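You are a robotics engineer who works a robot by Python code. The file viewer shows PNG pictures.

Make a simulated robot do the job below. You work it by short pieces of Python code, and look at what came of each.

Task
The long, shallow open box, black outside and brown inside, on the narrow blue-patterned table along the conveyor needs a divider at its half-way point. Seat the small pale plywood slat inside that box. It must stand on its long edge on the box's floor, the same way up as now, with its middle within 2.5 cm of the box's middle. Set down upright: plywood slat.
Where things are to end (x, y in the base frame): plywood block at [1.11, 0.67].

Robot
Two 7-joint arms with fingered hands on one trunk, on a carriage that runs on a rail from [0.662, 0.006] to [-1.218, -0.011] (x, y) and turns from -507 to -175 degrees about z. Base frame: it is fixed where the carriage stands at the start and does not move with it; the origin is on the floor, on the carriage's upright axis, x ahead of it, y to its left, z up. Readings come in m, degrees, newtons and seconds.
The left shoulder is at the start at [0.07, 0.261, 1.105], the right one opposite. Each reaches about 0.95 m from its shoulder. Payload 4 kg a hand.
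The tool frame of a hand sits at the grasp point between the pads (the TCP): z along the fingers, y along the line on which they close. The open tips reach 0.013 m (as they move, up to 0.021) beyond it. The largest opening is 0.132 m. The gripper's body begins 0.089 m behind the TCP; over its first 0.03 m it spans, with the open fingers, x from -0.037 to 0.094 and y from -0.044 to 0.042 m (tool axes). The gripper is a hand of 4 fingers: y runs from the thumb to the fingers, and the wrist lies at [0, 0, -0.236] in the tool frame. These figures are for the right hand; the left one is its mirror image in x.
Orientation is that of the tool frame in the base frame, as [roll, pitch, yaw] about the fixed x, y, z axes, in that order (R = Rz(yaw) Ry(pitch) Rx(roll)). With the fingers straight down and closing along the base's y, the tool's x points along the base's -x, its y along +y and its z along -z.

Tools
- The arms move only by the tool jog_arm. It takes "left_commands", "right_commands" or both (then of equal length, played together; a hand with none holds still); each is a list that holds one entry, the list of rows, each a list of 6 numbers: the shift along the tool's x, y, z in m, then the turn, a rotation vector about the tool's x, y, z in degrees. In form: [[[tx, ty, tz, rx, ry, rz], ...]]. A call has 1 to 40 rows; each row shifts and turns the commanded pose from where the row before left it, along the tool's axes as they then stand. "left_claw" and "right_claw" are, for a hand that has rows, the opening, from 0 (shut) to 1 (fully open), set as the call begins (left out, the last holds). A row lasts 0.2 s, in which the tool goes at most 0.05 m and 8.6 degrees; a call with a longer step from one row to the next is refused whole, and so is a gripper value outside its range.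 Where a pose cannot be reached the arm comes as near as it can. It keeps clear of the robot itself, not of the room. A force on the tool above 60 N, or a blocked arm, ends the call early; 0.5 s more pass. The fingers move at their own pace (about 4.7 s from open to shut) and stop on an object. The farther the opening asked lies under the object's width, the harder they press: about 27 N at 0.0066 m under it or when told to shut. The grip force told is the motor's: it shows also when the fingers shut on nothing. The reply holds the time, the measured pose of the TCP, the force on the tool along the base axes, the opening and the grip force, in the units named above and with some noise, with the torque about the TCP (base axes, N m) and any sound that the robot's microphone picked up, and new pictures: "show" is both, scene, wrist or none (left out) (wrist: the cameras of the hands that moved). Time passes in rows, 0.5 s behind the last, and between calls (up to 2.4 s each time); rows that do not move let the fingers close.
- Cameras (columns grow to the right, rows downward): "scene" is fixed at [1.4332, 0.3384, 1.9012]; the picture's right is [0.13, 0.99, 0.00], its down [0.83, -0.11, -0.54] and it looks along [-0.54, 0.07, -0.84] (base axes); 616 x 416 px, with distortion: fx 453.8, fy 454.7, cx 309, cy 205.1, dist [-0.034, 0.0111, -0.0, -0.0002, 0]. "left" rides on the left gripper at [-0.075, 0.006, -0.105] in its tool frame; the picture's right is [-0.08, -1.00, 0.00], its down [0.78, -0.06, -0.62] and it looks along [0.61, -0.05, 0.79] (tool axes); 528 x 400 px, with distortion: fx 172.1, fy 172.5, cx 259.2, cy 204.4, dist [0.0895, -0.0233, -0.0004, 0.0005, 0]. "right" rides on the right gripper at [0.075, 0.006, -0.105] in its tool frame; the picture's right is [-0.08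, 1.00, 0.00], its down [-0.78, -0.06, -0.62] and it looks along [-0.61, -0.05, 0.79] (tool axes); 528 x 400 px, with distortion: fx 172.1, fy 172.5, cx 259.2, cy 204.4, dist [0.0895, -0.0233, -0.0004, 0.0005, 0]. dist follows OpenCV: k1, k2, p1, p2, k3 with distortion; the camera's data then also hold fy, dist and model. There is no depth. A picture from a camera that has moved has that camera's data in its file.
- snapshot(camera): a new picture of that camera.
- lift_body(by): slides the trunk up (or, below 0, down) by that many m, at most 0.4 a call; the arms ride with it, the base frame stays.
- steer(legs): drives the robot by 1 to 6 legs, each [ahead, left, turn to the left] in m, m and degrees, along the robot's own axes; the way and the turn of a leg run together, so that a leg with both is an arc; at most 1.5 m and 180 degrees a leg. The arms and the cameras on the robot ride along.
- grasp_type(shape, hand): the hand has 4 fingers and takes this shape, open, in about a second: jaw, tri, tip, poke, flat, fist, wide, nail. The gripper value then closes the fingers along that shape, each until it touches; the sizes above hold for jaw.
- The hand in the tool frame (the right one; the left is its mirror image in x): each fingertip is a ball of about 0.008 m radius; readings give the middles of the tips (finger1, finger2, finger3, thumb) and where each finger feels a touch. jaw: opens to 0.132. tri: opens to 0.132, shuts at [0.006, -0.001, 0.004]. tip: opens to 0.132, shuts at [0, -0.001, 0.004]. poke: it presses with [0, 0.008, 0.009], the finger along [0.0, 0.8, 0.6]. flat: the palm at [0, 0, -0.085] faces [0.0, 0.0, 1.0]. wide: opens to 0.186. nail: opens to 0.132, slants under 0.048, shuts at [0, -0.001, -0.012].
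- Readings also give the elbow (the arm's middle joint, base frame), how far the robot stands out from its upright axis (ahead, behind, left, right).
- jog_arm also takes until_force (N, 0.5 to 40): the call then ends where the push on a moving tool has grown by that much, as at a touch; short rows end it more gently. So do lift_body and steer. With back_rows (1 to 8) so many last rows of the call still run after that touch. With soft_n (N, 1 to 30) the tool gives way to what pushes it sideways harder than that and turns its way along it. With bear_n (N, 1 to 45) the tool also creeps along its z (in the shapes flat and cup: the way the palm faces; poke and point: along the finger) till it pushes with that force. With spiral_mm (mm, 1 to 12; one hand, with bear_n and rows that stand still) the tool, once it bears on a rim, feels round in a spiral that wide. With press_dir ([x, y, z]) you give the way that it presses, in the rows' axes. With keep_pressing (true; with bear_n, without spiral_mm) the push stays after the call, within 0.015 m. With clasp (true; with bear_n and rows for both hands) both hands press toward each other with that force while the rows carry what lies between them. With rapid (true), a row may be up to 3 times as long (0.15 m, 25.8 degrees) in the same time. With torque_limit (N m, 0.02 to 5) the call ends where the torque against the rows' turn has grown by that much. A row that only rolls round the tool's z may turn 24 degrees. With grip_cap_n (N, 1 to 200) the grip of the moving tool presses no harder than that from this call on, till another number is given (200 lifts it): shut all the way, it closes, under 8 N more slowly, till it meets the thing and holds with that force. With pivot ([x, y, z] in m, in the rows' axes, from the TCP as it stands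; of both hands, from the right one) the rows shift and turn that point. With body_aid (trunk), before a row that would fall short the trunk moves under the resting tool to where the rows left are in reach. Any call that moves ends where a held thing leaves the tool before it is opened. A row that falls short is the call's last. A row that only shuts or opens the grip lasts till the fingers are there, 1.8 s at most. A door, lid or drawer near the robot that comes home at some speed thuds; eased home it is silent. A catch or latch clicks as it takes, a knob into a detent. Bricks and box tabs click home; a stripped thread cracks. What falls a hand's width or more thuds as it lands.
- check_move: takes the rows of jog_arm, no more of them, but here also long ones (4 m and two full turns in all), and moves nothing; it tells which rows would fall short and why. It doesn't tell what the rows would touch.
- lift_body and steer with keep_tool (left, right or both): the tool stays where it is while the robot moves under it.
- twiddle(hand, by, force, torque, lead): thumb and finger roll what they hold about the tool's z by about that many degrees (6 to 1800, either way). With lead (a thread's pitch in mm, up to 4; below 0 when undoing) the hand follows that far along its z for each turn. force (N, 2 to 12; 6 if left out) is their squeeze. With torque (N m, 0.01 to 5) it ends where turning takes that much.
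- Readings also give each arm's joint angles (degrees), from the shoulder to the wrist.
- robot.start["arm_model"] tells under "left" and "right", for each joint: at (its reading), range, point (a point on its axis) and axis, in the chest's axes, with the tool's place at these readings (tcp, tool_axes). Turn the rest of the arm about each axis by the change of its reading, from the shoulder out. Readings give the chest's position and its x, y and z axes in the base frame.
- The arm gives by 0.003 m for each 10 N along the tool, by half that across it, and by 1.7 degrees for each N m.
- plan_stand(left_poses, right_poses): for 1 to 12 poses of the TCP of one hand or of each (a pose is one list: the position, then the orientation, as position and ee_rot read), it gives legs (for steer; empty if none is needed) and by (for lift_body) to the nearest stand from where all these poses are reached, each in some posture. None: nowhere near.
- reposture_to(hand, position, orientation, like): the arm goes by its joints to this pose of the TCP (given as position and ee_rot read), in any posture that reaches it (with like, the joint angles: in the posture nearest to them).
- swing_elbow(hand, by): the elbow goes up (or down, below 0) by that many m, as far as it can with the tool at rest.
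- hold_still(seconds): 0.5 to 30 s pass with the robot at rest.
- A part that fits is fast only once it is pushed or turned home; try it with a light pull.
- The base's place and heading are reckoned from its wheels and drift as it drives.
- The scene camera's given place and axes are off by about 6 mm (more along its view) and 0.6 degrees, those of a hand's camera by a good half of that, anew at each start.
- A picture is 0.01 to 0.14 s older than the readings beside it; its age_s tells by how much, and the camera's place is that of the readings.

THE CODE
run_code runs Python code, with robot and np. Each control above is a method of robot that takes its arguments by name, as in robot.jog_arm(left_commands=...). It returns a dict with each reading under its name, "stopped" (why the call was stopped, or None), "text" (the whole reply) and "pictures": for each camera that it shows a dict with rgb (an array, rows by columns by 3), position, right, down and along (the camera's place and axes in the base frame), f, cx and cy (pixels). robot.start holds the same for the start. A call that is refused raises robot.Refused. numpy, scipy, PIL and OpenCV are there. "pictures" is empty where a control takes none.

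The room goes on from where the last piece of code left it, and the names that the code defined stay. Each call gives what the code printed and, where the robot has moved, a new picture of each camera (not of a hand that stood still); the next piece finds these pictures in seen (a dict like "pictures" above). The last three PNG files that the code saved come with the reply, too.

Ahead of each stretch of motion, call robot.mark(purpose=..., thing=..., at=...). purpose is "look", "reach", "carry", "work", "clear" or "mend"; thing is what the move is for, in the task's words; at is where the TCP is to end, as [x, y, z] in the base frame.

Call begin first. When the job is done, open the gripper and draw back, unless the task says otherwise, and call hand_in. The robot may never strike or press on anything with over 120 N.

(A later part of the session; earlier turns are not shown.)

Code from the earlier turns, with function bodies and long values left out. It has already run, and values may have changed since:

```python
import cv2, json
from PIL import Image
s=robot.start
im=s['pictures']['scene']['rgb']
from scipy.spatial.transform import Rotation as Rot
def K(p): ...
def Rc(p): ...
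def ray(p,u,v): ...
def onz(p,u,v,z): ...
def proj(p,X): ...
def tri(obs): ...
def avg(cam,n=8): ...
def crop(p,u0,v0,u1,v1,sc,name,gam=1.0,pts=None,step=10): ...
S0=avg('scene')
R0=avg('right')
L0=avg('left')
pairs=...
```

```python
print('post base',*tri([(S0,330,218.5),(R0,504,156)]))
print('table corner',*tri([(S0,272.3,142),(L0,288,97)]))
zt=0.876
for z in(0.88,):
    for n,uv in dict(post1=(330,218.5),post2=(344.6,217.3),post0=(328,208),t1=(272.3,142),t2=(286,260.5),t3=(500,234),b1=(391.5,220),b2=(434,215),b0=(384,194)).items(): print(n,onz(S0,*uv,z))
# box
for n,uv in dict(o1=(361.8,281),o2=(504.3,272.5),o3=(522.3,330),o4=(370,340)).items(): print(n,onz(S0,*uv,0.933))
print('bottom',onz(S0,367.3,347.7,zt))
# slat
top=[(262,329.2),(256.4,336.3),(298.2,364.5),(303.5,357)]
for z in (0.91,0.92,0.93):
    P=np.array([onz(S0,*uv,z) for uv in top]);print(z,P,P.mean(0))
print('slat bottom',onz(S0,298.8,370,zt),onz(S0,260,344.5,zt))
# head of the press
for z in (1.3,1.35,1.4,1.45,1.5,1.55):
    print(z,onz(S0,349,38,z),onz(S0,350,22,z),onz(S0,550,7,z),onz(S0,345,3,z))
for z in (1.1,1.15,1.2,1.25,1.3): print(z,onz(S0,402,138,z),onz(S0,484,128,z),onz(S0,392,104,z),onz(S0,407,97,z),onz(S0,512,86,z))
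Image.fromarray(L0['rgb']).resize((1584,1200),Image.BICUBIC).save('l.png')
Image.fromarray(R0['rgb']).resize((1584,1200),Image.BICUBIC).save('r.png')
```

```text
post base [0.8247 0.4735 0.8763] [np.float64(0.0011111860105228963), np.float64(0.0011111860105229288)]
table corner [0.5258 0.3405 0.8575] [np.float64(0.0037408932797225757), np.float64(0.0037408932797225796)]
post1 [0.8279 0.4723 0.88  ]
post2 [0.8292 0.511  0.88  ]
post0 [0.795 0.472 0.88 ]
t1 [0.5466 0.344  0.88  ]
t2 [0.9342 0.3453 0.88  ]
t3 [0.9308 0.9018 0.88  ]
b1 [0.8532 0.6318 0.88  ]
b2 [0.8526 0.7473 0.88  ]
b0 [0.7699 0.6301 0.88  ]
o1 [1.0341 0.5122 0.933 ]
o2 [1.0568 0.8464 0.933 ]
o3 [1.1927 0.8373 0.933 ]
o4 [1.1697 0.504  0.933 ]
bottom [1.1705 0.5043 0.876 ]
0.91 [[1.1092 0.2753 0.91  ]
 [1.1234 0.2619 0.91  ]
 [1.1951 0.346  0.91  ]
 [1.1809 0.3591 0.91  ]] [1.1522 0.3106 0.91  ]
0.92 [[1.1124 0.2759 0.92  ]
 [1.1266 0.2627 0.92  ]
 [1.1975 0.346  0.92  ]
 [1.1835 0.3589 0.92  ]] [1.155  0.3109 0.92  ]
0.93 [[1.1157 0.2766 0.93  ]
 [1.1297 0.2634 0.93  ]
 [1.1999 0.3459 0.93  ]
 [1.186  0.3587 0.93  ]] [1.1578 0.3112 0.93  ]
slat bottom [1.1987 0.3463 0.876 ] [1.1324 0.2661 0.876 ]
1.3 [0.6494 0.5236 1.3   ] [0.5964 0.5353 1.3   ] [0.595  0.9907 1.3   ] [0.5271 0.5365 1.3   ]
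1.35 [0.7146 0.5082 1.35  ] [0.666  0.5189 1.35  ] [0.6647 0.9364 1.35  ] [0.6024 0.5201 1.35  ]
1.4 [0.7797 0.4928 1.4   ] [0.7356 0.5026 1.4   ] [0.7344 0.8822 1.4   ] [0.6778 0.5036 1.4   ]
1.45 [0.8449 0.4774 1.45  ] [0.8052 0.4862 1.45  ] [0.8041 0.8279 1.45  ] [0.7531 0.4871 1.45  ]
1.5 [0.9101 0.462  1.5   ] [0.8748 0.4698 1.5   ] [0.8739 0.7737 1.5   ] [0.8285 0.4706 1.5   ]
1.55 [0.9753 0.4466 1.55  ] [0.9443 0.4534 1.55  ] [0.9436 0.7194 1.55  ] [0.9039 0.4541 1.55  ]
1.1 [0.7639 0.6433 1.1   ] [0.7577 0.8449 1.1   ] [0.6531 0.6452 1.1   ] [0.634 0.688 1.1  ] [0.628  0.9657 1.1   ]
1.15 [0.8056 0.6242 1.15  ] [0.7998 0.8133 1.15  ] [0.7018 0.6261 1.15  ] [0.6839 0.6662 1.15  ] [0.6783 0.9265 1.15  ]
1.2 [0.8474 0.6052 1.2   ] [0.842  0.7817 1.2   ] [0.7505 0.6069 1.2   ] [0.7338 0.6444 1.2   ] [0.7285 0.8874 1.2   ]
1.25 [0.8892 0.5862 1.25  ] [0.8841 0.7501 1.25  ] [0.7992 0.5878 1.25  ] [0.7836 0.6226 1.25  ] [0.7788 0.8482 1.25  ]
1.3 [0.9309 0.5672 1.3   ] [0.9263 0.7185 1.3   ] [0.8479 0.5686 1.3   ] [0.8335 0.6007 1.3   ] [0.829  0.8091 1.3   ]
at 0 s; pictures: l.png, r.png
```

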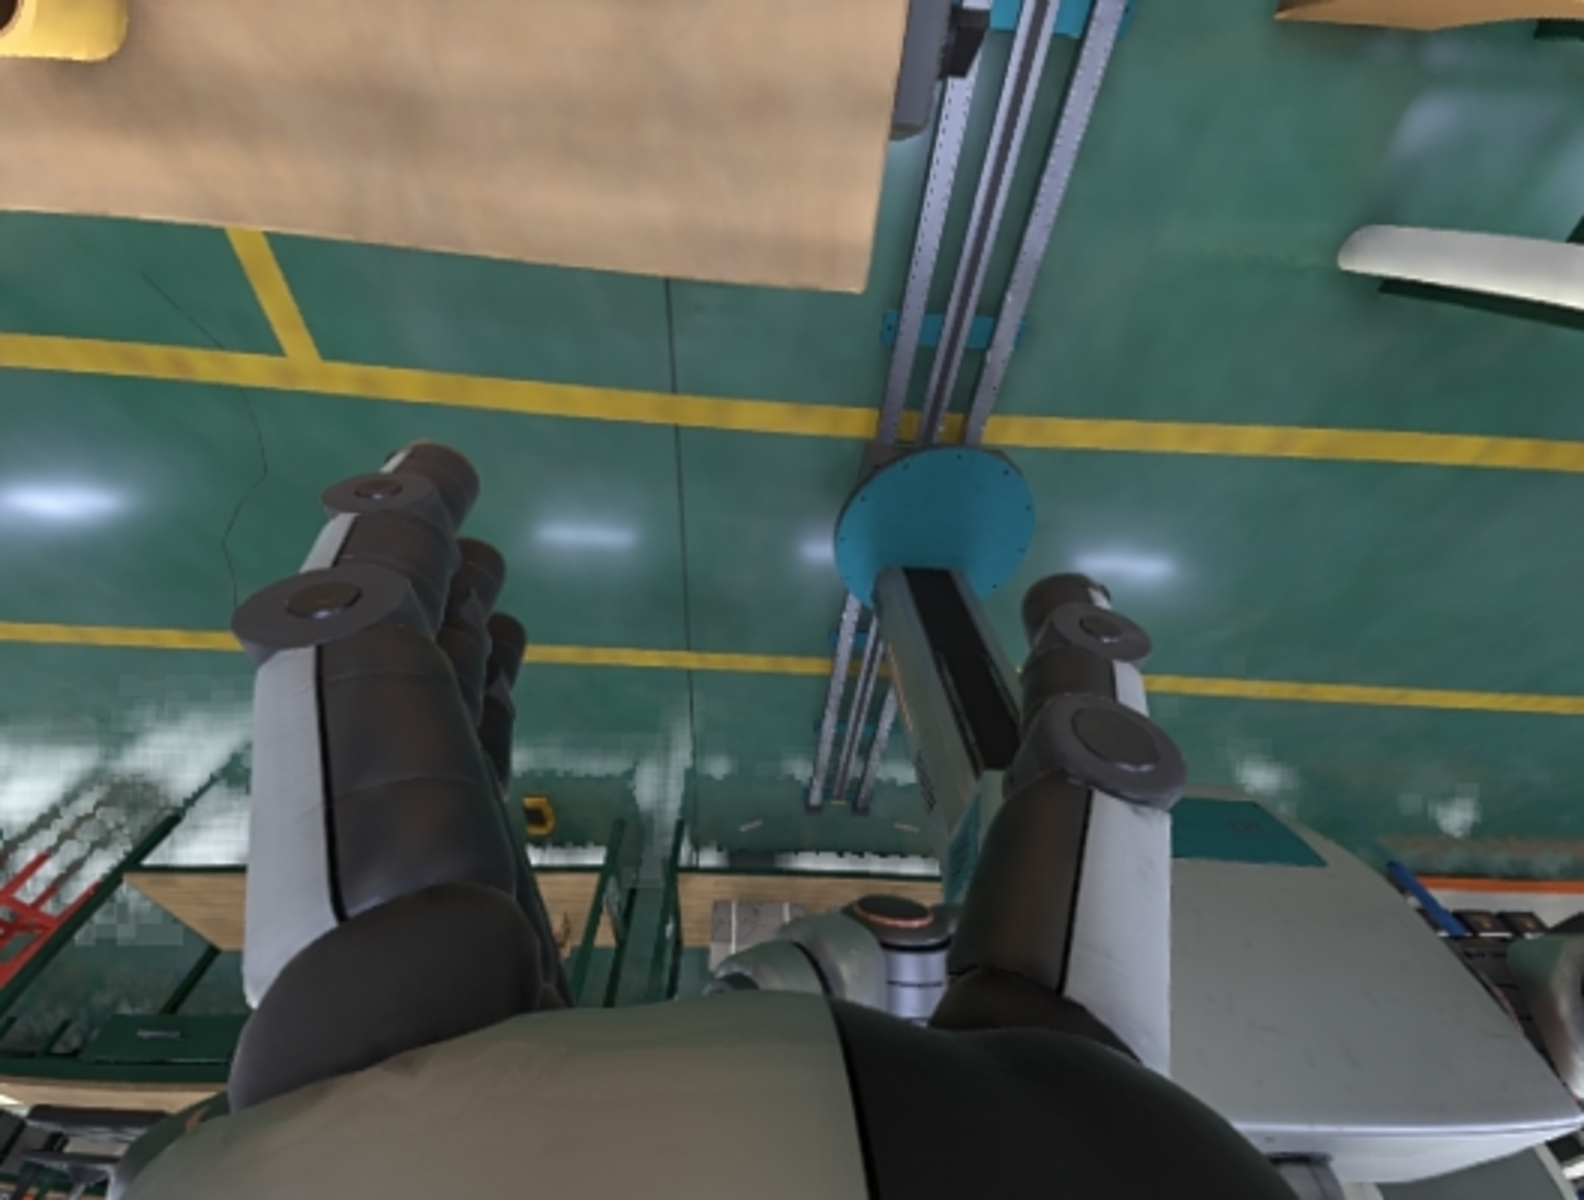

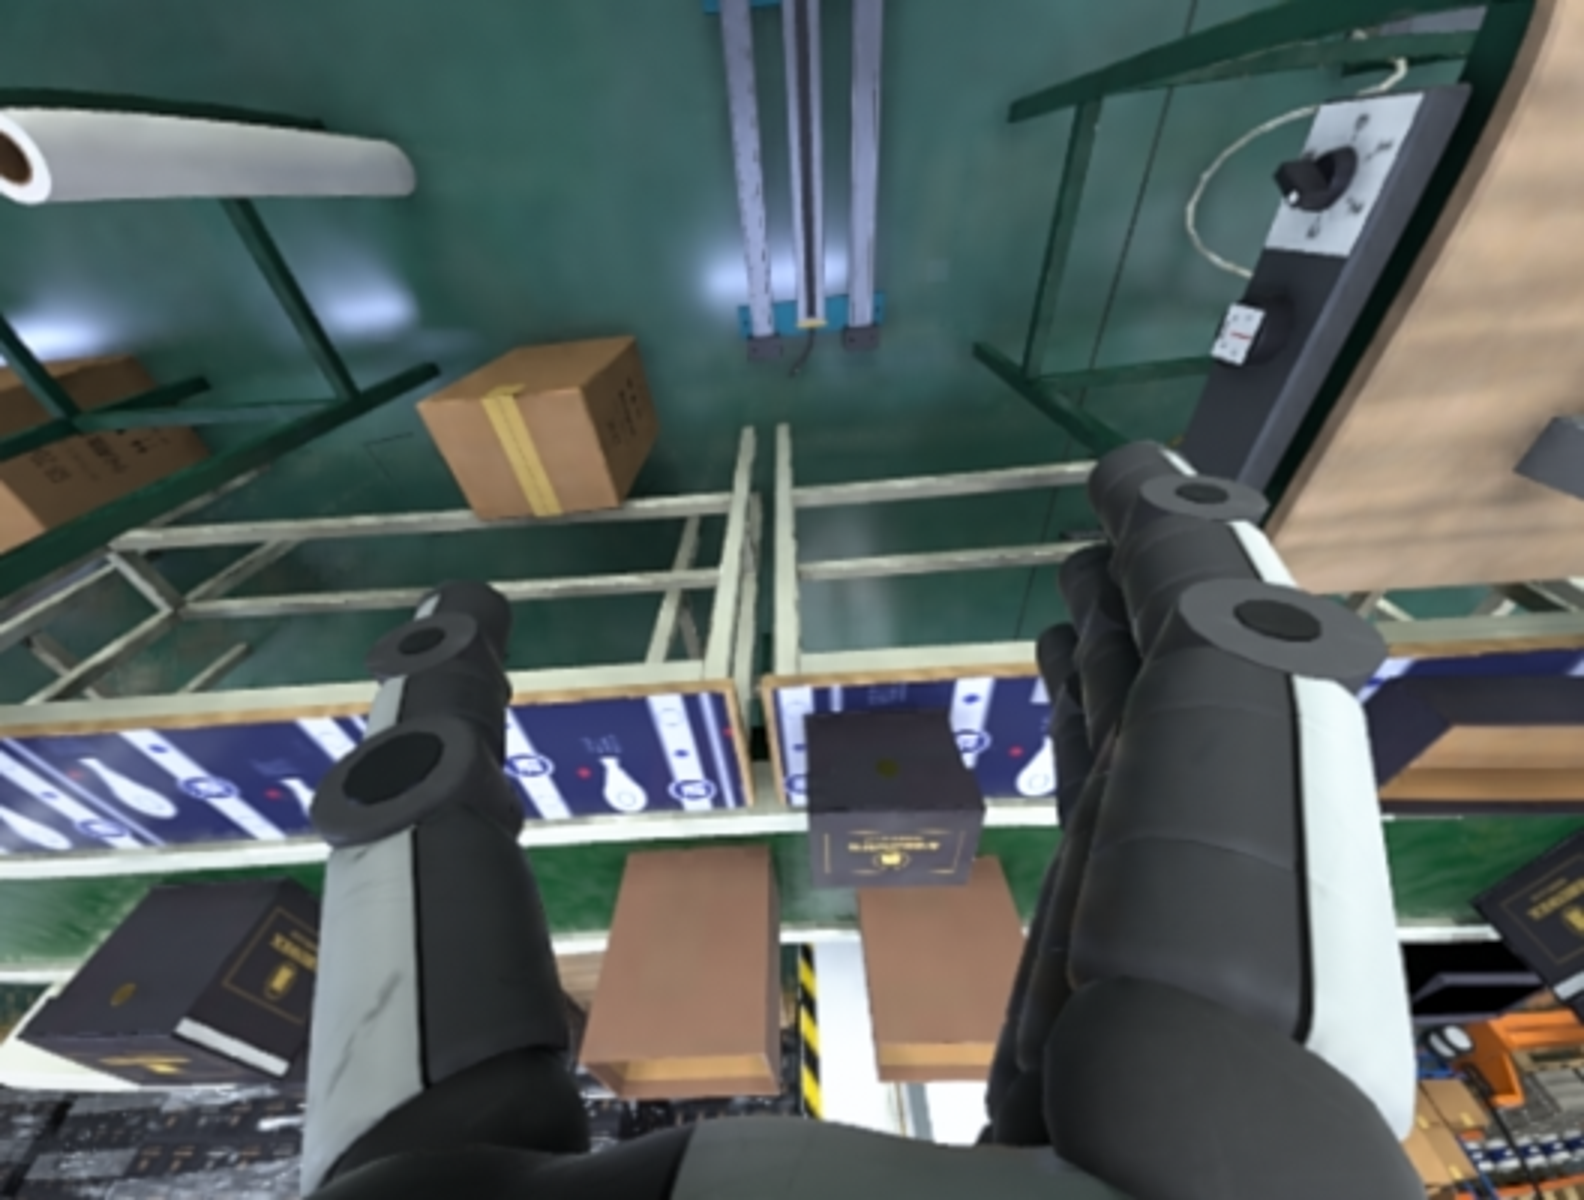

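```python
def Rtool(ang): # z down, tool x at angle ang
    a=np.radians(ang); x=np.array([np.cos(a),np.sin(a),0]); z=np.array([0,0,-1.]); return np.array([x,np.cross(z,x),z]).T
def eul(R): return Rot.from_matrix(R).as_euler('xyz',degrees=True)
def Rof(e): return Rot.from_euler('xyz',e,degrees=True).as_matrix()
poses=[[1.156,0.311,0.91,*eul(Rtool(229.5))],[1.156,0.311,1.0,*eul(Rtool(229.5))],[1.113,0.675,1.0,*eul(Rtool(176))],[1.113,0.675,0.915,*eul(Rtool(176))]]
poses=[[float(a) for a in p] for p in poses]
print(robot.plan_stand(right_poses=poses)['text'])
print(robot.plan_stand(left_poses=poses)['text'])
def rows_between(P):
    rows=[]
    for (p0,R0_),(p1,R1) in zip(P[:-1],P[1:]):
        rows.append([*map(float,R0_.T@(p1-p0)),*map(float,Rot.from_matrix(R0_.T@R1).as_rotvec(degrees=True))])
    return rows
def Rz(a): return Rot.from_euler('z',a,degrees=True).as_matrix()
def rel(p,ang,cx,h,dz=0): return Rz(-h)@(np.array(p)-[cx,0.006,dz]),Rtool(ang-h)
cur=(np.array(s['right_position']),Rof(s['right_ee_rot']))
for h in(80,85,90):
  for dz in (0,0.1):
    P=[cur]+[rel(p,a,0.655,h,dz) for p,a in [((1.156,.311,1.05),229.5),((1.156,.311,.91),229.5),((1.156,.311,1.0),229.5),((1.113,.675,1.0),176),((1.113,.675,.915),176)]]
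    r=robot.check_move(right_commands=[rows_between(P)]); print(h,dz,r)
print('roll bottom',*tri([(S0,50,295),(R0,130,57)]))
o,d=ray(R0,3,52)
for z in (0.8,0.9,1.0,1.1): print(onz(R0,3,52,z))
crop(S0,0,0,300,220,5,'s4.png',0.8,step=20)
```

```text
legs: [[0.659, 0.0061, 0.0], [0.0, 0.0, 90.0]]
by: 0.1
legs: [[0.659, 0.0061, 0.0]]
by: 0.0
80 0 {'stopped': None, 'text': 'every row is in reach\nright fingertips at the last pose, as now bent (base frame): [[0.81, -0.304, 0.91], [0.813, -0.327, 0.91], [0.815, -0.35, 0.91], [0.665, -0.343, 0.911]]', 'every row is in reach': '', 'right fingertips at the last pose, as now bent (base frame)': [[0.81, -0.304, 0.91], [0.813, -0.327, 0.91], [0.815, -0.35, 0.91], [0.665, -0.343, 0.911]], 'pictures': {}}
80 0.1 {'stopped': None, 'text': 'every row is in reach\nright fingertips at the last pose, as now bent (base frame): [[0.81, -0.304, 0.81], [0.813, -0.327, 0.81], [0.815, -0.35, 0.81], [0.665, -0.343, 0.811]]', 'every row is in reach': '', 'right fingertips at the last pose, as now bent (base frame)': [[0.81, -0.304, 0.81], [0.813, -0.327, 0.81], [0.815, -0.35, 0.81], [0.665, -0.343, 0.811]], 'pictures': {}}
85 0 {'stopped': None, 'text': 'right hand would fall short: row 1 (row 1: joint 1, 6 at its end (1 is at the shoulder); short by 0.009 m and 1.0 degrees; another posture of the arm reaches the last pose; with body_aid the robot looks for a place from which the rows are in reach)\nright fingertips at the last pose, as now bent (base frame): [[0.781, -0.374, 0.91], [0.781, -0.397, 0.91], [0.782, -0.42, 0.91], [0.632, -0.399, 0.911]]', 'right hand would fall short': 'row 1 (row 1: joint 1, 6 at its end (1 is at the shoulder); short by 0.009 m and 1.0 degrees; another posture of the arm reaches the last pose; with body_aid the robot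 looks for a place from which the rows are in reach)', 'right fingertips at the last pose, as now bent (base frame)': [[0.781, -0.374, 0.91], [0.781, -0.397, 0.91], [0.782, -0.42, 0.91], [0.632, -0.399, 0.911]], 'pictures': {}}
85 0.1 {'stopped': None, 'text': 'every row is in reach\nright fingertips at the last pose, as now bent (base frame): [[0.781, -0.374, 0.81], [0.781, -0.397, 0.81], [0.782, -0.42, 0.81], [0.632, -0.399, 0.811]]', 'every row is in reach': '', 'right fingertips at the last pose, as now bent (base frame)': [[0.781, -0.374, 0.81], [0.781, -0.397, 0.81], [0.782, -0.42, 0.81], [0.632, -0.399, 0.811]], 'pictures': {}}
90 0 {'stopped': None, 'text': 'right hand would fall short: row 1, 2, 3, 4 (row 1: joint 6 at its end (1 is at the shoulder); short by 0.064 m and 4.0 degrees; another posture of the arm reaches the last pose; with body_aid the robot looks for a place from which the rows are in reach)\nright fingertips at the last pose, as now bent (base frame): [[0.745, -0.44, 0.91], [0.744, -0.463, 0.91], [0.742, -0.486, 0.91], [0.595, -0.453, 0.911]]', 'right hand would fall short': 'row 1, 2, 3, 4 (row 1: joint 6 at its end (1 is at the shoulder); short by 0.064 m and 4.0 degrees; another posture of the arm reaches the last pose; with body_aid the robot looks for a place from which the rows are in reach)', 'right fingertips at the last pose, as now bent (base frame)': [[0.745, -0.44, 0.91], [0.744, -0.463, 0.91], [0.742, -0.486, 0.91], [0.595, -0.453, 0.911]], 'pictures': {}}
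90 0.1 {'stopped': None, 'text': 'right hand would fall short: row 2, 3 (row 2: joint 4 at its end (1 is at the shoulder); short by 0.116 m and 0.0 degrees; another posture of the arm reaches the last pose; with body_aid the robot looks for a place from which the rows are in reach)\nright fingertips at the last pose, as now bent (base frame): [[0.745, -0.44, 0.81], [0.744, -0.463, 0.81], [0.742, -0.486, 0.81], [0.595, -0.453, 0.811]]', 'right hand would fall short': 'row 2, 3 (row 2: joint 4 at its end (1 is at the shoulder); short by 0.116 m and 0.0 degrees; another posture of the arm reaches the last pose; with body_aid the robot looks for a place from which the rows are in reach)', 'right fingertips at the last pose, as now bent (base frame)': [[0.745, -0.44, 0.81], [0.744, -0.463, 0.81], [0.742, -0.486, 0.81], [0.595, -0.453, 0.811]], 'pictures': {}}
roll bottom [ 0.552  -0.7065  0.0277] [np.float64(0.008314804716924827), np.float64(0.008314804716924739)]
[ 0.5653 -0.5343  0.8   ]
[ 0.5759 -0.4276  0.9   ]
[ 0.5865 -0.3209  1.    ]
[ 0.5971 -0.2143  1.1   ]
at 0 s; pictures: scene, s4.png
```

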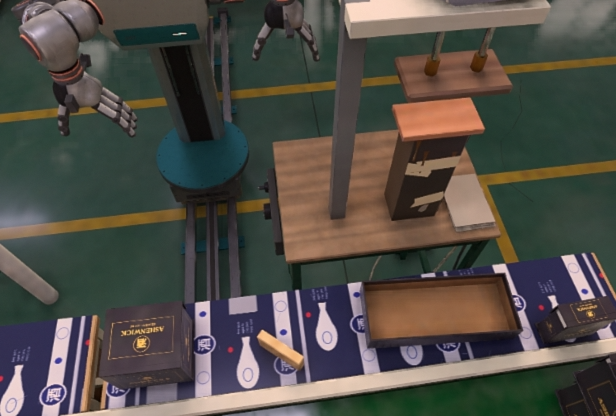

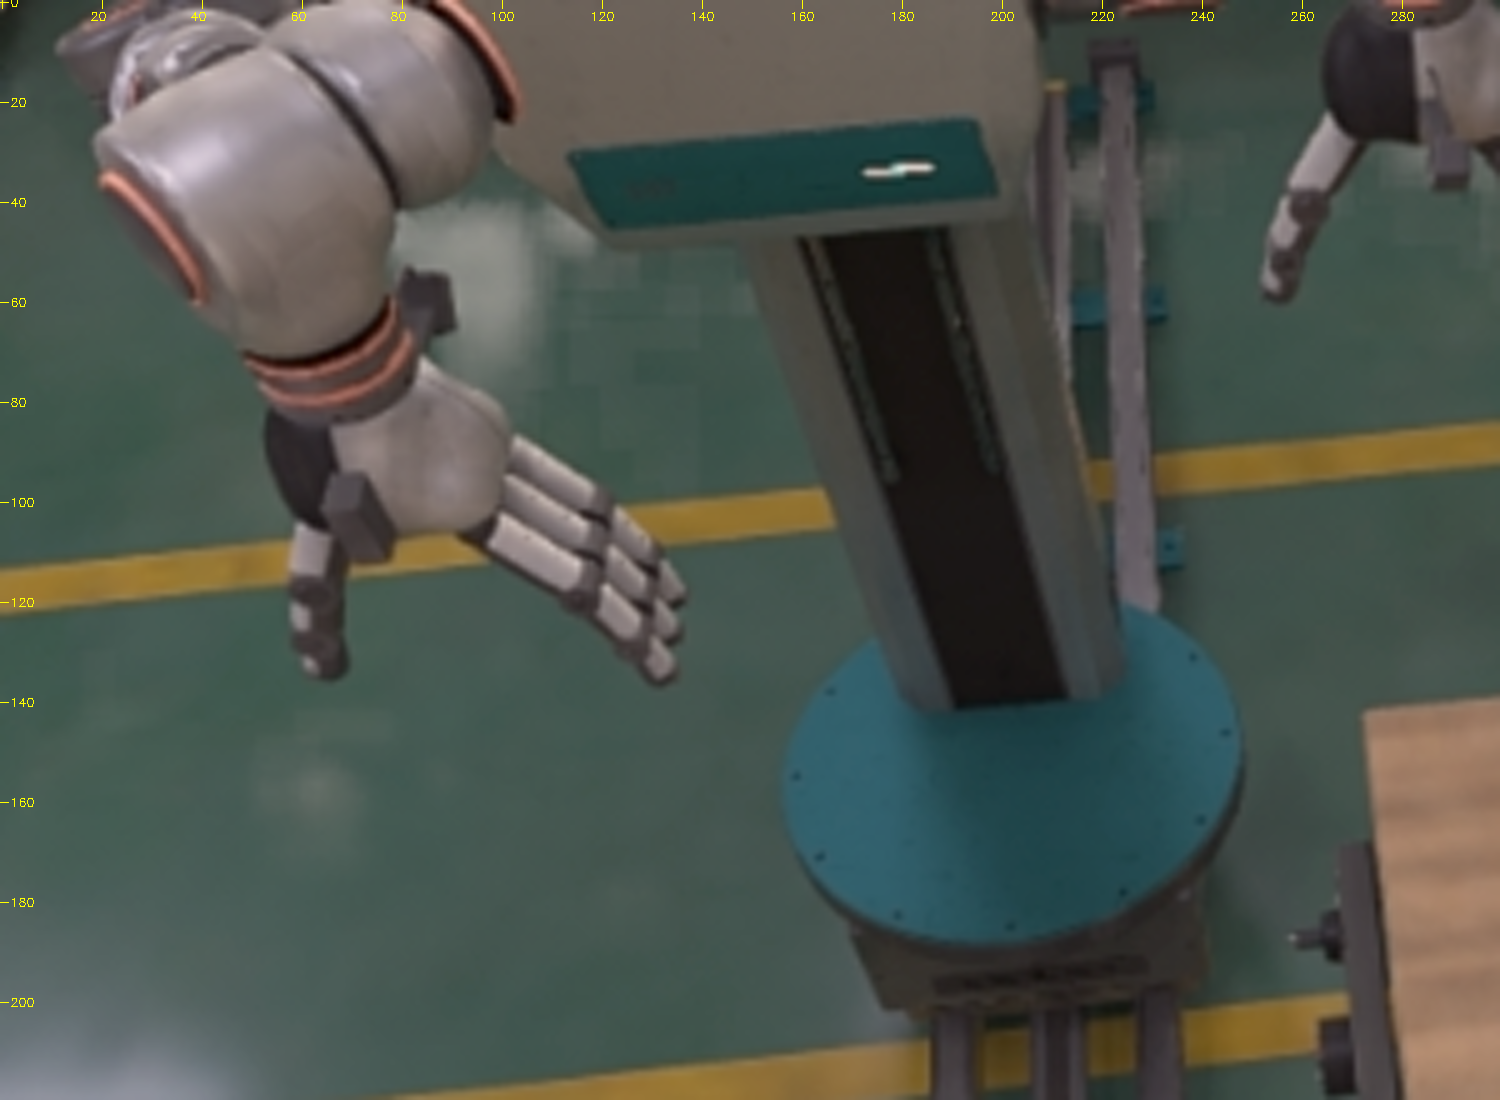

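```python
from scipy.optimize import least_squares
AM=s['arm_model']
def fk(q,hand='right'):
    m=AM[hand];R=np.eye(3);t=np.zeros(3);pts=[]
    for i in range(7):
        p=np.array(m['point'][i]);a=np.array(m['axis'][i]);a=a/np.linalg.norm(a)
        pts.append(R@p+t)
        Ri=Rot.from_rotvec(a*np.radians(q[i]-m['at'][i])).as_matrix()
        t=R@(p-Ri@p)+t;R=R@Ri
    return R@np.array(m['tcp'])+t,R@np.array(m['tool_axes']).T,np.array(pts)
rng=np.array(AM['right']['range'])
def swivel(pts):
    S,E,W=pts[1],pts[3],pts[5];n=(W-S)/np.linalg.norm(W-S);up=np.array([0,0,1.])-n*n[2];up/=np.linalg.norm(up);out=np.cross(n,up)
    return np.degrees(np.arctan2((E-S)@up,(E-S)@out))
def ik(p,R,sw,q0):
    def f(q):
        a,b,pts=fk(q);return np.r_[a-p,0.3*Rot.from_matrix(b.T@R).as_rotvec(),0.002*(swivel(pts)-sw)]
    r=least_squares(f,q0);return r.x,np.linalg.norm(r.fun)
q0=np.array(AM['right']['at']);print('sw0',swivel(fk(q0)[2]))
def toW(X,cx,h,dz): return (Rz(h)@np.atleast_2d(X).T).T+[cx,0.006,1.1046+dz]
for h,dz in[(82,0),(82,0.1),(85,0.15),(90,0.1)]:
    print('---',h,dz)
    for p,a in [((1.156,.311,1.05),229.5),((1.156,.311,.91),229.5),((1.113,.675,1.0),176),((1.113,.675,.915),176)]:
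        pp,RR=rel(p,a,0.657,h,dz+1.1046)
        for sw in (-10,0,15,30,45):
            q,e=ik(pp,RR,sw,np.array([100,50,-80,80,90,-90,-50.]));pts=toW(fk(q)[2],0.657,h,dz)
            print(p,sw,q.round(0),round(e,4),'marg',np.minimum(q-rng[:,0],rng[:,1]-q).min().round(0),'elb',pts[3].round(2))
```

```text
lb [1.29 0.02 1.16]
(1.156, 0.311, 1.05) 0 [   9.  104.   19.  132.  120. -101.  -11.] 0.0 marg 12.0 elb [1.28 0.   1.21]
(1.156, 0.311, 1.05) 15 [ 14. 116.   7. 132. 124. -89. -18.] 0.0 marg 12.0 elb [ 1.25 -0.02  1.28]
(1.156, 0.311, 1.05) 30 [ 193.   51. -179.  131.  129.  -77.  -25.] 0.0 marg -32.0 elb [ 1.21 -0.02  1.34]
(1.156, 0.311, 1.05) 45 [ 190.   39. -184.  130.  137.  -67.  -34.] 0.0 marg -37.0 elb [ 1.16 -0.01  1.39]
(1.156, 0.311, 0.91) -10 [ 160.   96. -148.  141.   96. -102.   -8.] 0.0 marg -1.0 elb [1.3  0.   1.08]
(1.156, 0.311, 0.91) 0 [ 46.  94. -38. 141.  98. -92.  -9.] 0.0 marg 3.0 elb [ 1.3  -0.    1.13]
(1.156, 0.311, 0.91) 15 [ 193.   73. -192.  141.  101.  -78.  -11.] 0.0 marg -45.0 elb [ 1.28 -0.    1.21]
(1.156, 0.311, 0.91) 30 [ 184.   61. -191.  141.  105.  -64.  -14.] 0.0 marg -44.0 elb [1.25 0.01 1.28]
(1.156, 0.311, 0.91) 45 [ 178.   48. -192.  141.  111.  -51.  -19.] 0.0 marg -45.0 elb [1.21 0.04 1.35]
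(1.113, 0.675, 1.0) -10 [  97.   32.  -81.   60.   89. -105.   25.] 0.0 marg 10.0 elb [1.14 0.34 1.15]
(1.113, 0.675, 1.0) 0 [ 102.   32.  -90.   60.   96. -100.   25.] 0.0 marg 15.0 elb [1.14 0.34 1.17]
(1.113, 0.675, 1.0) 15 [ 109.   31. -104.   60.  106.  -94.   23.] 0.0 marg 21.0 elb [1.13 0.33 1.2 ]
(1.113, 0.675, 1.0) 30 [ 114.   28. -118.   59.  116.  -88.   21.] 0.0 marg 27.0 elb [1.12 0.33 1.23]
(1.113, 0.675, 1.0) 45 [ 119.   24. -131.   57.  127.  -83.   17.] 0.0 marg 16.0 elb [1.1  0.33 1.26]
(1.113, 0.675, 0.915) -10 [ 89.  34. -80.  65.  85. -98.  27.] 0.0 marg 17.0 elb [1.15 0.34 1.11]
(1.113, 0.675, 0.915) 0 [ 94.  34. -90.  65.  92. -94.  27.] 0.0 marg 21.0 elb [1.15 0.33 1.13]
(1.113, 0.675, 0.915) 15 [ 102.   33. -105.   65.  103.  -87.   26.] 0.0 marg 28.0 elb [1.15 0.33 1.16]
(1.113, 0.675, 0.915) 30 [ 109.   31. -119.   64.  113.  -80.   24.] 0.0 marg 28.0 elb [1.13 0.34 1.2 ]
(1.113, 0.675, 0.915) 45 [ 114.   26. -133.   63.  124.  -74.   20.] 0.0 marg 14.0 elb [1.11 0.34 1.22]
--- 82 0.1
(1.156, 0.311, 1.05) -10 [ 156.   93. -137.  140.  103. -104.   -8.] 0.0 marg 4.0 elb [1.3  0.01 1.2 ]
(1.156, 0.311, 1.05) 0 [ 27.  97. -12. 140. 105. -95. -10.] 0.0 marg 4.0 elb [ 1.29 -0.    1.25]
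(1.156, 0.311, 1.05) 15 [ 14. 110.  -7. 139. 108. -81. -13.] 0.0 marg 5.0 elb [ 1.27 -0.01  1.33]
(1.156, 0.311, 1.05) 30 [ 188.   58. -188.  139.  113.  -67.  -18.] 0.0 marg -41.0 elb [ 1.24 -0.    1.4 ]
(1.156, 0.311, 1.05) 45 [ 183.   45. -190.  139.  120.  -55.  -24.] 0.0 marg -43.0 elb [1.19 0.02 1.46]
(1.156, 0.311, 0.91) -10 [ 163.  104. -169.  140.   77.  -96.  -11.] 0.0 marg -22.0 elb [ 1.29 -0.01  1.12]
(1.156, 0.311, 0.91) 0 [ 144.   95. -154.  141.   79.  -87.   -9.] 0.0 marg -7.0 elb [ 1.3  -0.    1.17]
(1.156, 0.311, 0.91) 15 [  3.  98. -21. 141.  82. -73.  -7.] 0.0 marg 3.0 elb [1.3  0.01 1.25]
(1.156, 0.311, 0.91) 30 [-11. 111. -14. 141.  84. -58.  -6.] 0.0 marg 3.0 elb [1.28 0.04 1.32]
(1.156, 0.311, 0.91) 45 [ 163.   56. -195.  141.   86.  -44.   -4.] 0.0 marg -48.0 elb [1.25 0.08 1.39]
(1.113, 0.675, 1.0) -10 [ 88.  34. -80.  66.  85. -97.  27.] 0.0 marg 18.0 elb [1.15 0.34 1.2 ]
(1.113, 0.675, 1.0) 0 [ 93.  35. -90.  66.  92. -92.  27.] 0.0 marg 23.0 elb [1.15 0.33 1.22]
(1.113, 0.675, 1.0) 15 [ 101.   34. -105.   66.  102.  -85.   26.] 0.0 marg 30.0 elb [1.15 0.33 1.26]
(1.113, 0.675, 1.0) 30 [ 107.   31. -119.   65.  112.  -79.   24.] 0.0 marg 28.0 elb [1.14 0.34 1.29]
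(1.113, 0.675, 1.0) 45 [ 113.   26. -133.   63.  124.  -73.   20.] 0.0 marg 14.0 elb [1.11 0.34 1.32]
(1.113, 0.675, 0.915) -10 [ 80.  34. -80.  65.  81. -91.  26.] 0.0 marg 24.0 elb [1.15 0.33 1.15]
(1.113, 0.675, 0.915) 0 [ 85.  34. -90.  65.  87. -86.  27.] 0.0 marg 29.0 elb [1.15 0.33 1.18]
(1.113, 0.675, 0.915) 15 [  93.   33. -105.   65.   98.  -79.   27.] 0.0 marg 36.0 elb [1.15 0.34 1.21]
(1.113, 0.675, 0.915) 30 [  99.   31. -119.   64.  108.  -72.   25.] 0.0 marg 28.0 elb [1.14 0.34 1.24]
(1.113, 0.675, 0.915) 45 [ 105.   27. -132.   63.  120.  -66.   21.] 0.0 marg 15.0 elb [1.12 0.35 1.27]
--- 85 0.15
(1.156, 0.311, 1.05) -10 [ 130.  100. -119.  143.   94. -101.   -9.] 0.0 marg 1.0 elb [1.29 0.   1.22]
(1.156, 0.311, 1.05) 0 [ 75.  99. -69. 143.  96. -92. -10.] 0.0 marg 1.0 elb [ 1.29 -0.    1.27]
(1.156, 0.311, 1.05) 15 [ 29. 108. -31. 143.  99. -77. -12.] 0.0 marg 1.0 elb [ 1.28 -0.    1.35]
(1.156, 0.311, 1.05) 30 [ 13. 119. -23. 143. 103. -63. -14.] 0.0 marg 1.0 elb [1.25 0.01 1.43]
(1.156, 0.311, 1.05) 45 [  4. 131. -21. 143. 108. -50. -18.] 0.0 marg 1.0 elb [1.21 0.04 1.49]
(1.156, 0.311, 0.91) -10 [ 149.  109. -163.  140.   68.  -93.  -14.] 0.0 marg -16.0 elb [ 1.27 -0.01  1.14]
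(1.156, 0.311, 0.91) 0 [ 134.  102. -153.  140.   70.  -84.  -11.] 0.0 marg -6.0 elb [ 1.29 -0.    1.19]
(1.156, 0.311, 0.91) 15 [ 45.  96. -72. 140.  72. -70.  -7.] 0.0 marg 4.0 elb [1.3  0.02 1.27]
(1.156, 0.311, 0.91) 30 [ -6. 106. -28. 140.  73. -56.  -3.] 0.0 marg 4.0 elb [1.29 0.06 1.34]
(1.156, 0.311, 0.91) 45 [-19. 118. -23. 140.  73. -42.   2.] 0.0 marg 4.0 elb [1.26 0.11 1.4 ]
(1.113, 0.675, 1.0) -10 [ 82.  40. -79.  71.  82. -94.  29.] 0.0 marg 21.0 elb [1.17 0.34 1.22]
(1.113, 0.675, 1.0) 0 [ 88.  41. -90.  71.  89. -89.  29.] 0.0 marg 26.0 elb [1.17 0.34 1.24]
(1.113, 0.675, 1.0) 15 [  97.   40. -106.   71.   99.  -81.   29.] 0.0 marg 34.0 elb [1.16 0.34 1.28]
(1.113, 0.675, 1.0) 30 [ 105.   36. -122.   70.  110.  -73.   27.] 0.0 marg 25.0 elb [1.15 0.34 1.32]
(1.113, 0.675, 1.0) 45 [ 111.   31. -136.   69.  121.  -67.   23.] 0.0 marg 11.0 elb [1.13 0.35 1.35]
(1.113, 0.675, 0.915) -10 [ 74.  38. -78.  68.  78. -87.  27.] 0.0 marg 28.0 elb [1.16 0.33 1.18]
(1.113, 0.675, 0.915) 0 [ 80.  39. -89.  68.  85. -82.  28.] 0.0 marg 33.0 elb [1.16 0.34 1.2 ]
(1.113, 0.675, 0.915) 15 [  88.   38. -105.   68.   95.  -75.   28.] 0.0 marg 40.0 elb [1.16 0.34 1.24]
(1.113, 0.675, 0.915) 30 [  96.   35. -120.   68.  106.  -67.   27.] 0.0 marg 27.0 elb [1.14 0.35 1.27]
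(1.113, 0.675, 0.915) 45 [ 102.   31. -134.   66.  117.  -61.   23.] 0.0 marg 13.0 elb [1.12 0.37 1.3 ]
--- 90 0.1
(1.156, 0.311, 1.05) -10 [  99.  106.  -78.  144.  105. -104.  -10.] 0.0 marg 0.0 elb [1.28 0.   1.2 ]
(1.156, 0.311, 1.05) 0 [ 71. 109. -56. 144. 106. -94. -12.] 0.0 marg 0.0 elb [ 1.28 -0.01  1.25]
(1.156, 0.311, 1.05) 15 [ 44. 117. -38. 143. 109. -80. -16.] 0.0 marg 1.0 elb [ 1.26 -0.01  1.33]
(1.156, 0.311, 1.05) 30 [ 29. 128. -31. 143. 113. -67. -21.] 0.0 marg 1.0 elb [ 1.22 -0.    1.41]
(1.156, 0.311, 1.05) 45 [ 18. 138. -29. 143. 120. -54. -27.] 0.0 marg 1.0 elb [1.18 0.02 1.47]
(1.156, 0.311, 0.91) -10 [ 126.  113. -131.  145.   76.  -97.  -14.] 0.0 marg -1.0 elb [ 1.27 -0.01  1.12]
(1.156, 0.311, 0.91) 0 [ 104.  108. -115.  145.   78.  -87.  -12.] 0.0 marg -1.0 elb [ 1.28 -0.01  1.17]
(1.156, 0.311, 0.91) 15 [218.  84. -56. 236. 264. -72. -19.] 0.0 marg -100.0 elb [1.29 0.02 1.25]
(1.156, 0.311, 0.91) 30 [ 25. 113. -53. 145.  81. -58.  -8.] 0.0 marg -1.0 elb [1.27 0.04 1.33]
(1.156, 0.311, 0.91) 45 [  5. 123. -42. 145.  82. -43.  -5.] 0.0 marg -1.0 elb [1.24 0.08 1.39]
(1.113, 0.675, 1.0) -10 [ 86.  50. -78.  78.  85. -98.  32.] 0.0 marg 17.0 elb [1.18 0.34 1.19]
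(1.113, 0.675, 1.0) 0 [ 94.  50. -91.  78.  92. -92.  32.] 0.0 marg 23.0 elb [1.18 0.34 1.22]
(1.113, 0.675, 1.0) 15 [ 105.   48. -110.   78.  102.  -84.   31.] 0.0 marg 31.0 elb [1.18 0.34 1.27]
(1.113, 0.675, 1.0) 30 [ 115.   44. -128.   77.  112.  -76.   28.] 0.0 marg 19.0 elb [1.16 0.34 1.31]
(1.113, 0.675, 1.0) 45 [ 121.   38. -142.   76.  123.  -68.   24.] 0.0 marg 5.0 elb [1.13 0.35 1.34]
(1.113, 0.675, 0.915) -10 [ 76.  49. -76.  77.  80. -92.  31.] 0.0 marg 23.0 elb [1.18 0.34 1.15]
(1.113, 0.675, 0.915) 0 [ 84.  50. -88.  78.  87. -86.  32.] 0.0 marg 29.0 elb [1.18 0.34 1.18]
(1.113, 0.675, 0.915) 15 [  95.   49. -108.   78.   97.  -77.   32.] 0.0 marg 38.0 elb [1.18 0.34 1.22]
(1.113, 0.675, 0.915) 30 [ 105.   45. -126.   77.  107.  -69.   30.] 0.0 marg 21.0 elb [1.16 0.35 1.26]
(1.113, 0.675, 0.915) 45 [ 112.   39. -141.   76.  118.  -62.   26.] 0.0 marg 6.0 elb [1.14 0.36 1.3 ]
at 0 s; pictures: none, as the robot has not moved
```

```python
obst={'post':([.79,.468,.87],[.832,.515,1.8]),'head':([.73,.46,1.44],[.89,.80,1.9]),'stack':([.74,.58,.87],[.88,.82,1.45]),'blackbox':([1.05,-.05,.87],[1.195,.118,.997]),'ptable':([.52,.28,0],[.94,.91,.89]),'table':([1.01,-2,0],[1.8,2,.89])}
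def dbox(P,b): 
    return np.linalg.norm(np.maximum(0,np.maximum(np.array(b[0])-P,P-np.array(b[1]))),axis=1).min()
def chain(q,hand):
    t,R,pts=fk(q,hand);N=[pts[1],pts[3],pts[5],t]
    return np.vstack([np.linspace(a,b,12) for a,b in zip(N[:-1],N[1:])])
def sweep(qr,a,b):
    out={}
    for hand,q in(('right',qr),('left',AM['left']['at'])):
        C=chain(q,hand)
        for t in np.linspace(0,1,30):
            P=toW(C,a[0]+(b[0]-a[0])*t,a[1]+(b[1]-a[1])*t,0)
            for k,o in obst.items(): out[hand,k]=min(out.get((hand,k),9),dbox(P,o))
    return {k:round(float(v),3) for k,v in out.items()}
A=(0.41,46.5);B=(0.657,80)
W=[rel((1.15,.306,1.08),229.5,*A),rel((1.156,.311,.91),229.5,*A),rel((1.113,.675,1.02),176,*B),rel((1.113,.675,.912),176,*B)]
qs=[];q=q0
for p,R in W:
    q,e=ik(p-[0,0,1.1046],R,10,q);qs.append(q);print(p,q.round(0),round(e,4))
print(sweep(qs[0],(0,0),A));print(sweep(qs[2],A,B))
print(robot.check_move(right_commands=[rows_between([cur]+W)])['text'])
for z in(.85,.9,.95,1.0): print(z,onz(S0,122,49,z),onz(S0,200,43,z))
```

```text
[ 0.727  -0.3303  1.08  ] [ 112.   24.  -97.   50.  104. -104.  -67.] 0.0
[ 0.7348 -0.3312  0.91  ] [ 98.  31. -99.  63.  99. -89. -61.] 0.0
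[ 0.738  -0.3329  1.02  ] [107.  26. -98.  53. 102. -98.  21.] 0.0
[ 0.738  -0.3329  0.912 ] [ 98.  30. -99.  62.  99. -89.  25.] 0.0
{('right', 'post'): 0.355, ('right', 'head'): 0.327, ('right', 'stack'): 0.385, ('right', 'blackbox'): 0.083, ('right', 'ptable'): 0.27, ('right', 'table'): 0.19, ('left', 'post'): 0.279, ('left', 'head'): 0.224, ('left', 'stack'): 0.233, ('left', 'blackbox'): 0.641, ('left', 'ptable'): 0.27, ('left', 'table'): 0.568}
{('right', 'post'): 0.283, ('right', 'head'): 0.289, ('right', 'stack'): 0.233, ('right', 'blackbox'): 0.152, ('right', 'ptable'): 0.216, ('right', 'table'): 0.13, ('left', 'post'): 0.344, ('left', 'head'): 0.266, ('left', 'stack'): 0.272, ('left', 'blackbox'): 0.647, ('left', 'ptable'): 0.275, ('left', 'table'): 0.606}
every row is in reach
right fingertips at the last pose, as now bent (base frame): [[0.81, -0.302, 0.907], [0.812, -0.325, 0.907], [0.815, -0.348, 0.907], [0.664, -0.341, 0.908]]
0.85 [ 0.0153 -0.154   0.85  ] [0.0205 0.1243 0.85  ]
0.9 [ 0.0828 -0.1306  0.9   ] [0.0877 0.1345 0.9   ]
0.95 [ 0.1502 -0.1072  0.95  ] [0.1548 0.1446 0.95  ]
1.0 [ 0.2176 -0.0837  1.    ] [0.222  0.1548 1.    ]
at 0 s; pictures: scene
```

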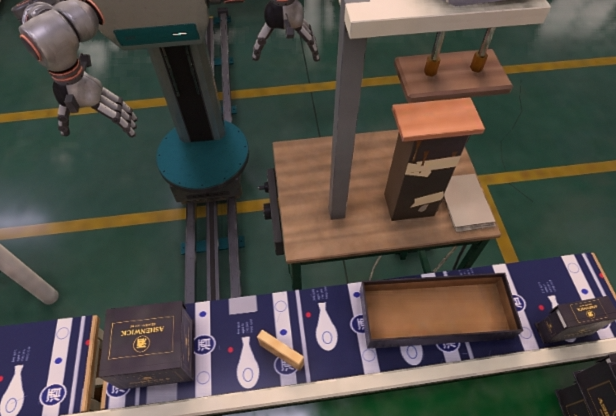

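```python
from scipy.spatial.transform import Slerp
def ease(t): return t*t*(3-2*t)
def line(a,b,n):
    sl=Slerp([0,1],Rot.from_matrix([a[1],b[1]]))
    return [(a[0]+(b[0]-a[0])*ease(t),sl(ease(t)).as_matrix()) for t in np.linspace(0,1,n+1)]
def pose(r): return np.array(r['right_position']),Rof(r['right_ee_rot'])
def show(r):
    print({k:v for k,v in r.items() if k not in('text','pictures') and not k.startswith('left')})
robot.mark(purpose='reach',thing='plywood slat',at=[1.15,0.306,1.08])
r=robot.jog_arm(right_commands=[rows_between(line(cur,W[0],10))],right_claw=0.5);show(r)
if not r['stopped']:
    th=np.radians(A[1]);D=A[0]
    r=robot.steer(legs=[[float(D*(th/2)/np.tan(th/2)),float(-D*th/2+0.004),A[1]]]);print(r['text'])
```

```text
{'stopped': None, 'clock': 2.5, 'right_position': [0.7258, -0.3319, 1.0809], 'right_ee_rot': [179.7, -0.2, -177.1], 'right_ft_force': [-0.6, -0.7, 0.2], 'right_ft_torque': [0.0, -0.02, -0.01], 'right_opening': 0.066, 'right_grasp_force': 0.0, 'right_shape': 'jaw', 'right_fingertips': [[0.0228, 0.0412, 0.0052], [0.0002, 0.0414, 0.005], [-0.0233, 0.0415, 0.0052], [-0.0001, -0.0433, 0.0037]], 'right_joint angles': [108.3, 24.9, -88.8, 50.5, 97.6, -107.3, -66.0], 'right_elbow': [0.4037, -0.3912, 1.2166], "right joints allow a turn about the tool's z of": [240.0, -100.0], 'trunk travel left (down, up)': [-0.583, 0.357], 'robot x, y, heading': [0.0007, 0.0042, 0.0], 'stands out': [0.873, 1.429, 0.628, 0.457], 'chest position': [-0.0007, 0.0005, 1.1045], 'chest axes': [[1.0, 0.0001, -0.0001], [-0.0001, 1.0, -0.0003], [0.0001, 0.0003, 1.0]]}
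clock: 5.5
left_position: [0.4787, 0.6339, 1.1591]
left_ee_rot: [180.0, 0.0, -134.3]
left_ft_force: [0.5, -0.2, 0.6]
left_ft_torque: [-0.05, 0.02, 0.01]
left_opening: 0.1319
left_grasp_force: 0.1
left_shape: jaw
left_fingertips: [[-0.0233, 0.0745, 0.0045], [-0.0006, 0.0741, 0.0057], [0.0227, 0.0739, 0.0043], [0.0004, -0.0757, 0.0035]]
left_joint angles: [129.9, 56.9, -101.2, 81.7, -71.2, 115.2, -63.2]
left_elbow: [0.1877, 0.5723, 1.2473]
right_position: [1.1566, 0.2921, 1.0811]
right_ee_rot: [179.8, -0.1, -131.4]
right_ft_force: [0.6, 1.4, 0.4]
right_ft_torque: [0.0, 0.03, 0.02]
right_opening: 0.066
right_grasp_force: 0.1
right_shape: jaw
right_fingertips: [[0.0228, 0.0412, 0.0052], [0.0002, 0.0414, 0.005], [-0.0233, 0.0415, 0.0052], [-0.0001, -0.0433, 0.0037]]
right_joint angles: [108.3, 24.9, -88.8, 50.6, 97.6, -107.3, -65.9]
right_elbow: [0.9734, 0.0203, 1.2145]
trunk travel left (down, up): [-0.582, 0.358]
robot x, y, heading: [0.4102, 0.0025, 45.6]
stands out: [0.775, 1.384, 1.391, 0.457]
chest position: [0.4123, 0.0032, 1.1052]
chest axes: [[0.6983, 0.7158, -0.0004], [-0.7158, 0.6983, 0.0001], [0.0004, 0.0003, 1.0]]
at 6 s; pictures: scene, right, left
```

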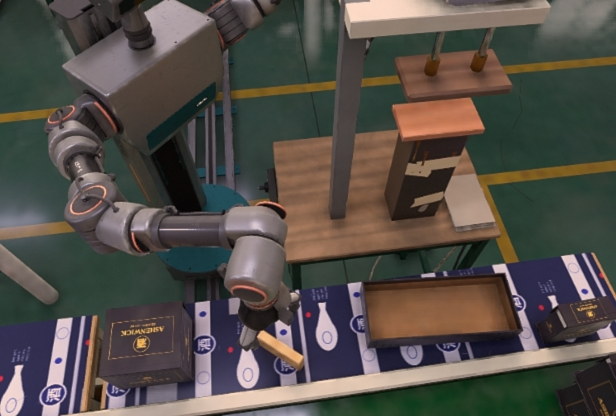

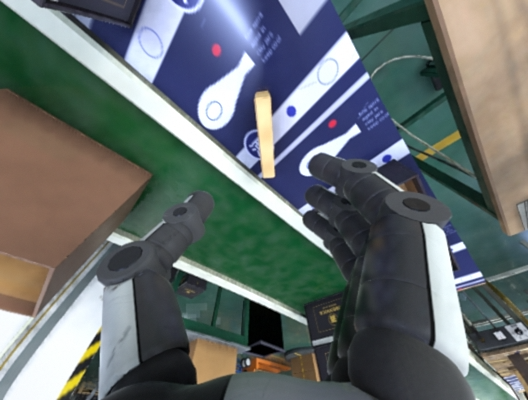

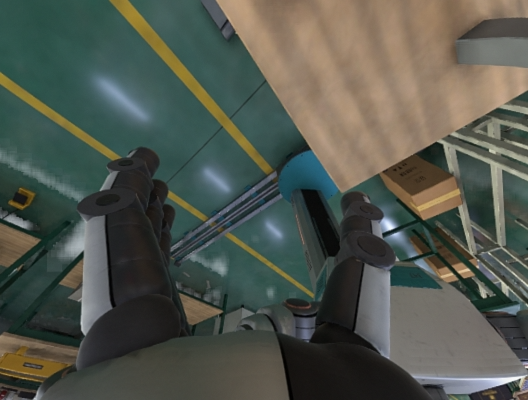

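```python
R1=avg('right');S1=avg('scene')
print({a:b for a,b in R1.items() if a!='rgb'})
Ptop=np.array([onz(S0,*uv,0.925) for uv in top])
crop(R1,230,80,310,190,10,'a.png',1.0,pts=proj(R1,Ptop))
crop(R1,190,20,440,210,6,'b.png',0.9,step=20)
def blob(p,u,v,kind,rad=7):
    im=p['rgb'].astype(float);u0,v0=int(round(u))-rad,int(round(v))-rad;w=im[v0:v0+2*rad+1,u0:u0+2*rad+1]
    sc=w[...,0]-w[...,1] if kind=='r' else w[...,2]-w[...,0]
    lo=np.percentile(sc,15);m=np.clip((sc-lo)/(sc.max()-lo)-0.4,0,0.3)
    from scipy import ndimage as ndi
    lab,_=ndi.label(m>0);m=m*(lab==lab[rad,rad])
    yy,xx=np.mgrid[:2*rad+1,:2*rad+1];return u0+(m*xx).sum()/m.sum(),v0+(m*yy).sum()/m.sum()
dots={'red':('r',(230,349.4),(216,50)),'blue3':('b',(283,332),(291,111)),'red2':('r',(308,314),(332,124)),'blue2':('b',(356.4,294.2),(387,158))}
for k,(c,a,b) in dots.items():
    a=blob(S0,*a,c,5);b=blob(R1,*b,c,8 if k!='blue2' else 5)
    print(k,np.round(a,1),np.round(b,1),*tri([(S0,*a),(R1,*b)]),onz(S0,*a,zt),onz(R1,*b,zt))
print(tri([(R0,338.2,250),(R1,*blob(R1,216,50,'r',8))]),tri([(R0,457.5,226.8),(R1,*blob(R1,387,158,'b',5))]))
```

```text
{'position': array([1.1037, 0.2402, 1.1864]), 'right': array([-0.6973,  0.7168,  0.0028]), 'down': array([0.5665, 0.5487, 0.6148]), 'along': array([ 0.4391,  0.4303, -0.7886]), 'f': 172.1, 'cx': 259.2, 'cy': 204.4, 'fy': 172.5, 'dist': array([ 0.0895, -0.0233, -0.0004,  0.0005,  0.    ]), 'model': 'radial', 'age_s': 0.097}
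red [230.  349.3] [216.   49.7] [1.1335 0.1946 0.8734] [np.float64(0.0036281253560488127), np.float64(0.0036281253560487415)] [1.1346 0.1986 0.876 ] [1.1331 0.1914 0.876 ]
blue3 [283.  331.9] [290.8 110.8] [1.1073 0.319  0.864 ] [np.float64(0.0012341704940343268), np.float64(0.0012341704940343834)] [1.1103 0.3202 0.876 ] [1.1079 0.3151 0.876 ]
red2 [307.8 314.3] [332.  123.2] [1.0724 0.3824 0.8653] [np.float64(0.00039150800136095366), np.float64(0.0003915080013611297)] [1.0765 0.3818 0.876 ] [1.0731 0.378  0.876 ]
blue2 [356.3 294.2] [386.4 157.7] [1.0385 0.5043 0.8712] [np.float64(0.0017489099980980778), np.float64(0.001748909998098159)] [1.0422 0.5031 0.876 ] [1.0378 0.5012 0.876 ]
(array([1.1332, 0.1912, 0.8795]), [np.float64(0.0007700755014016218), np.float64(0.000770075501401698)]) (array([1.0386, 0.4979, 0.8809]), [np.float64(0.0006529879246879224), np.float64(0.0006529879246881338)])
at 6 s; pictures: a.png, b.png
```

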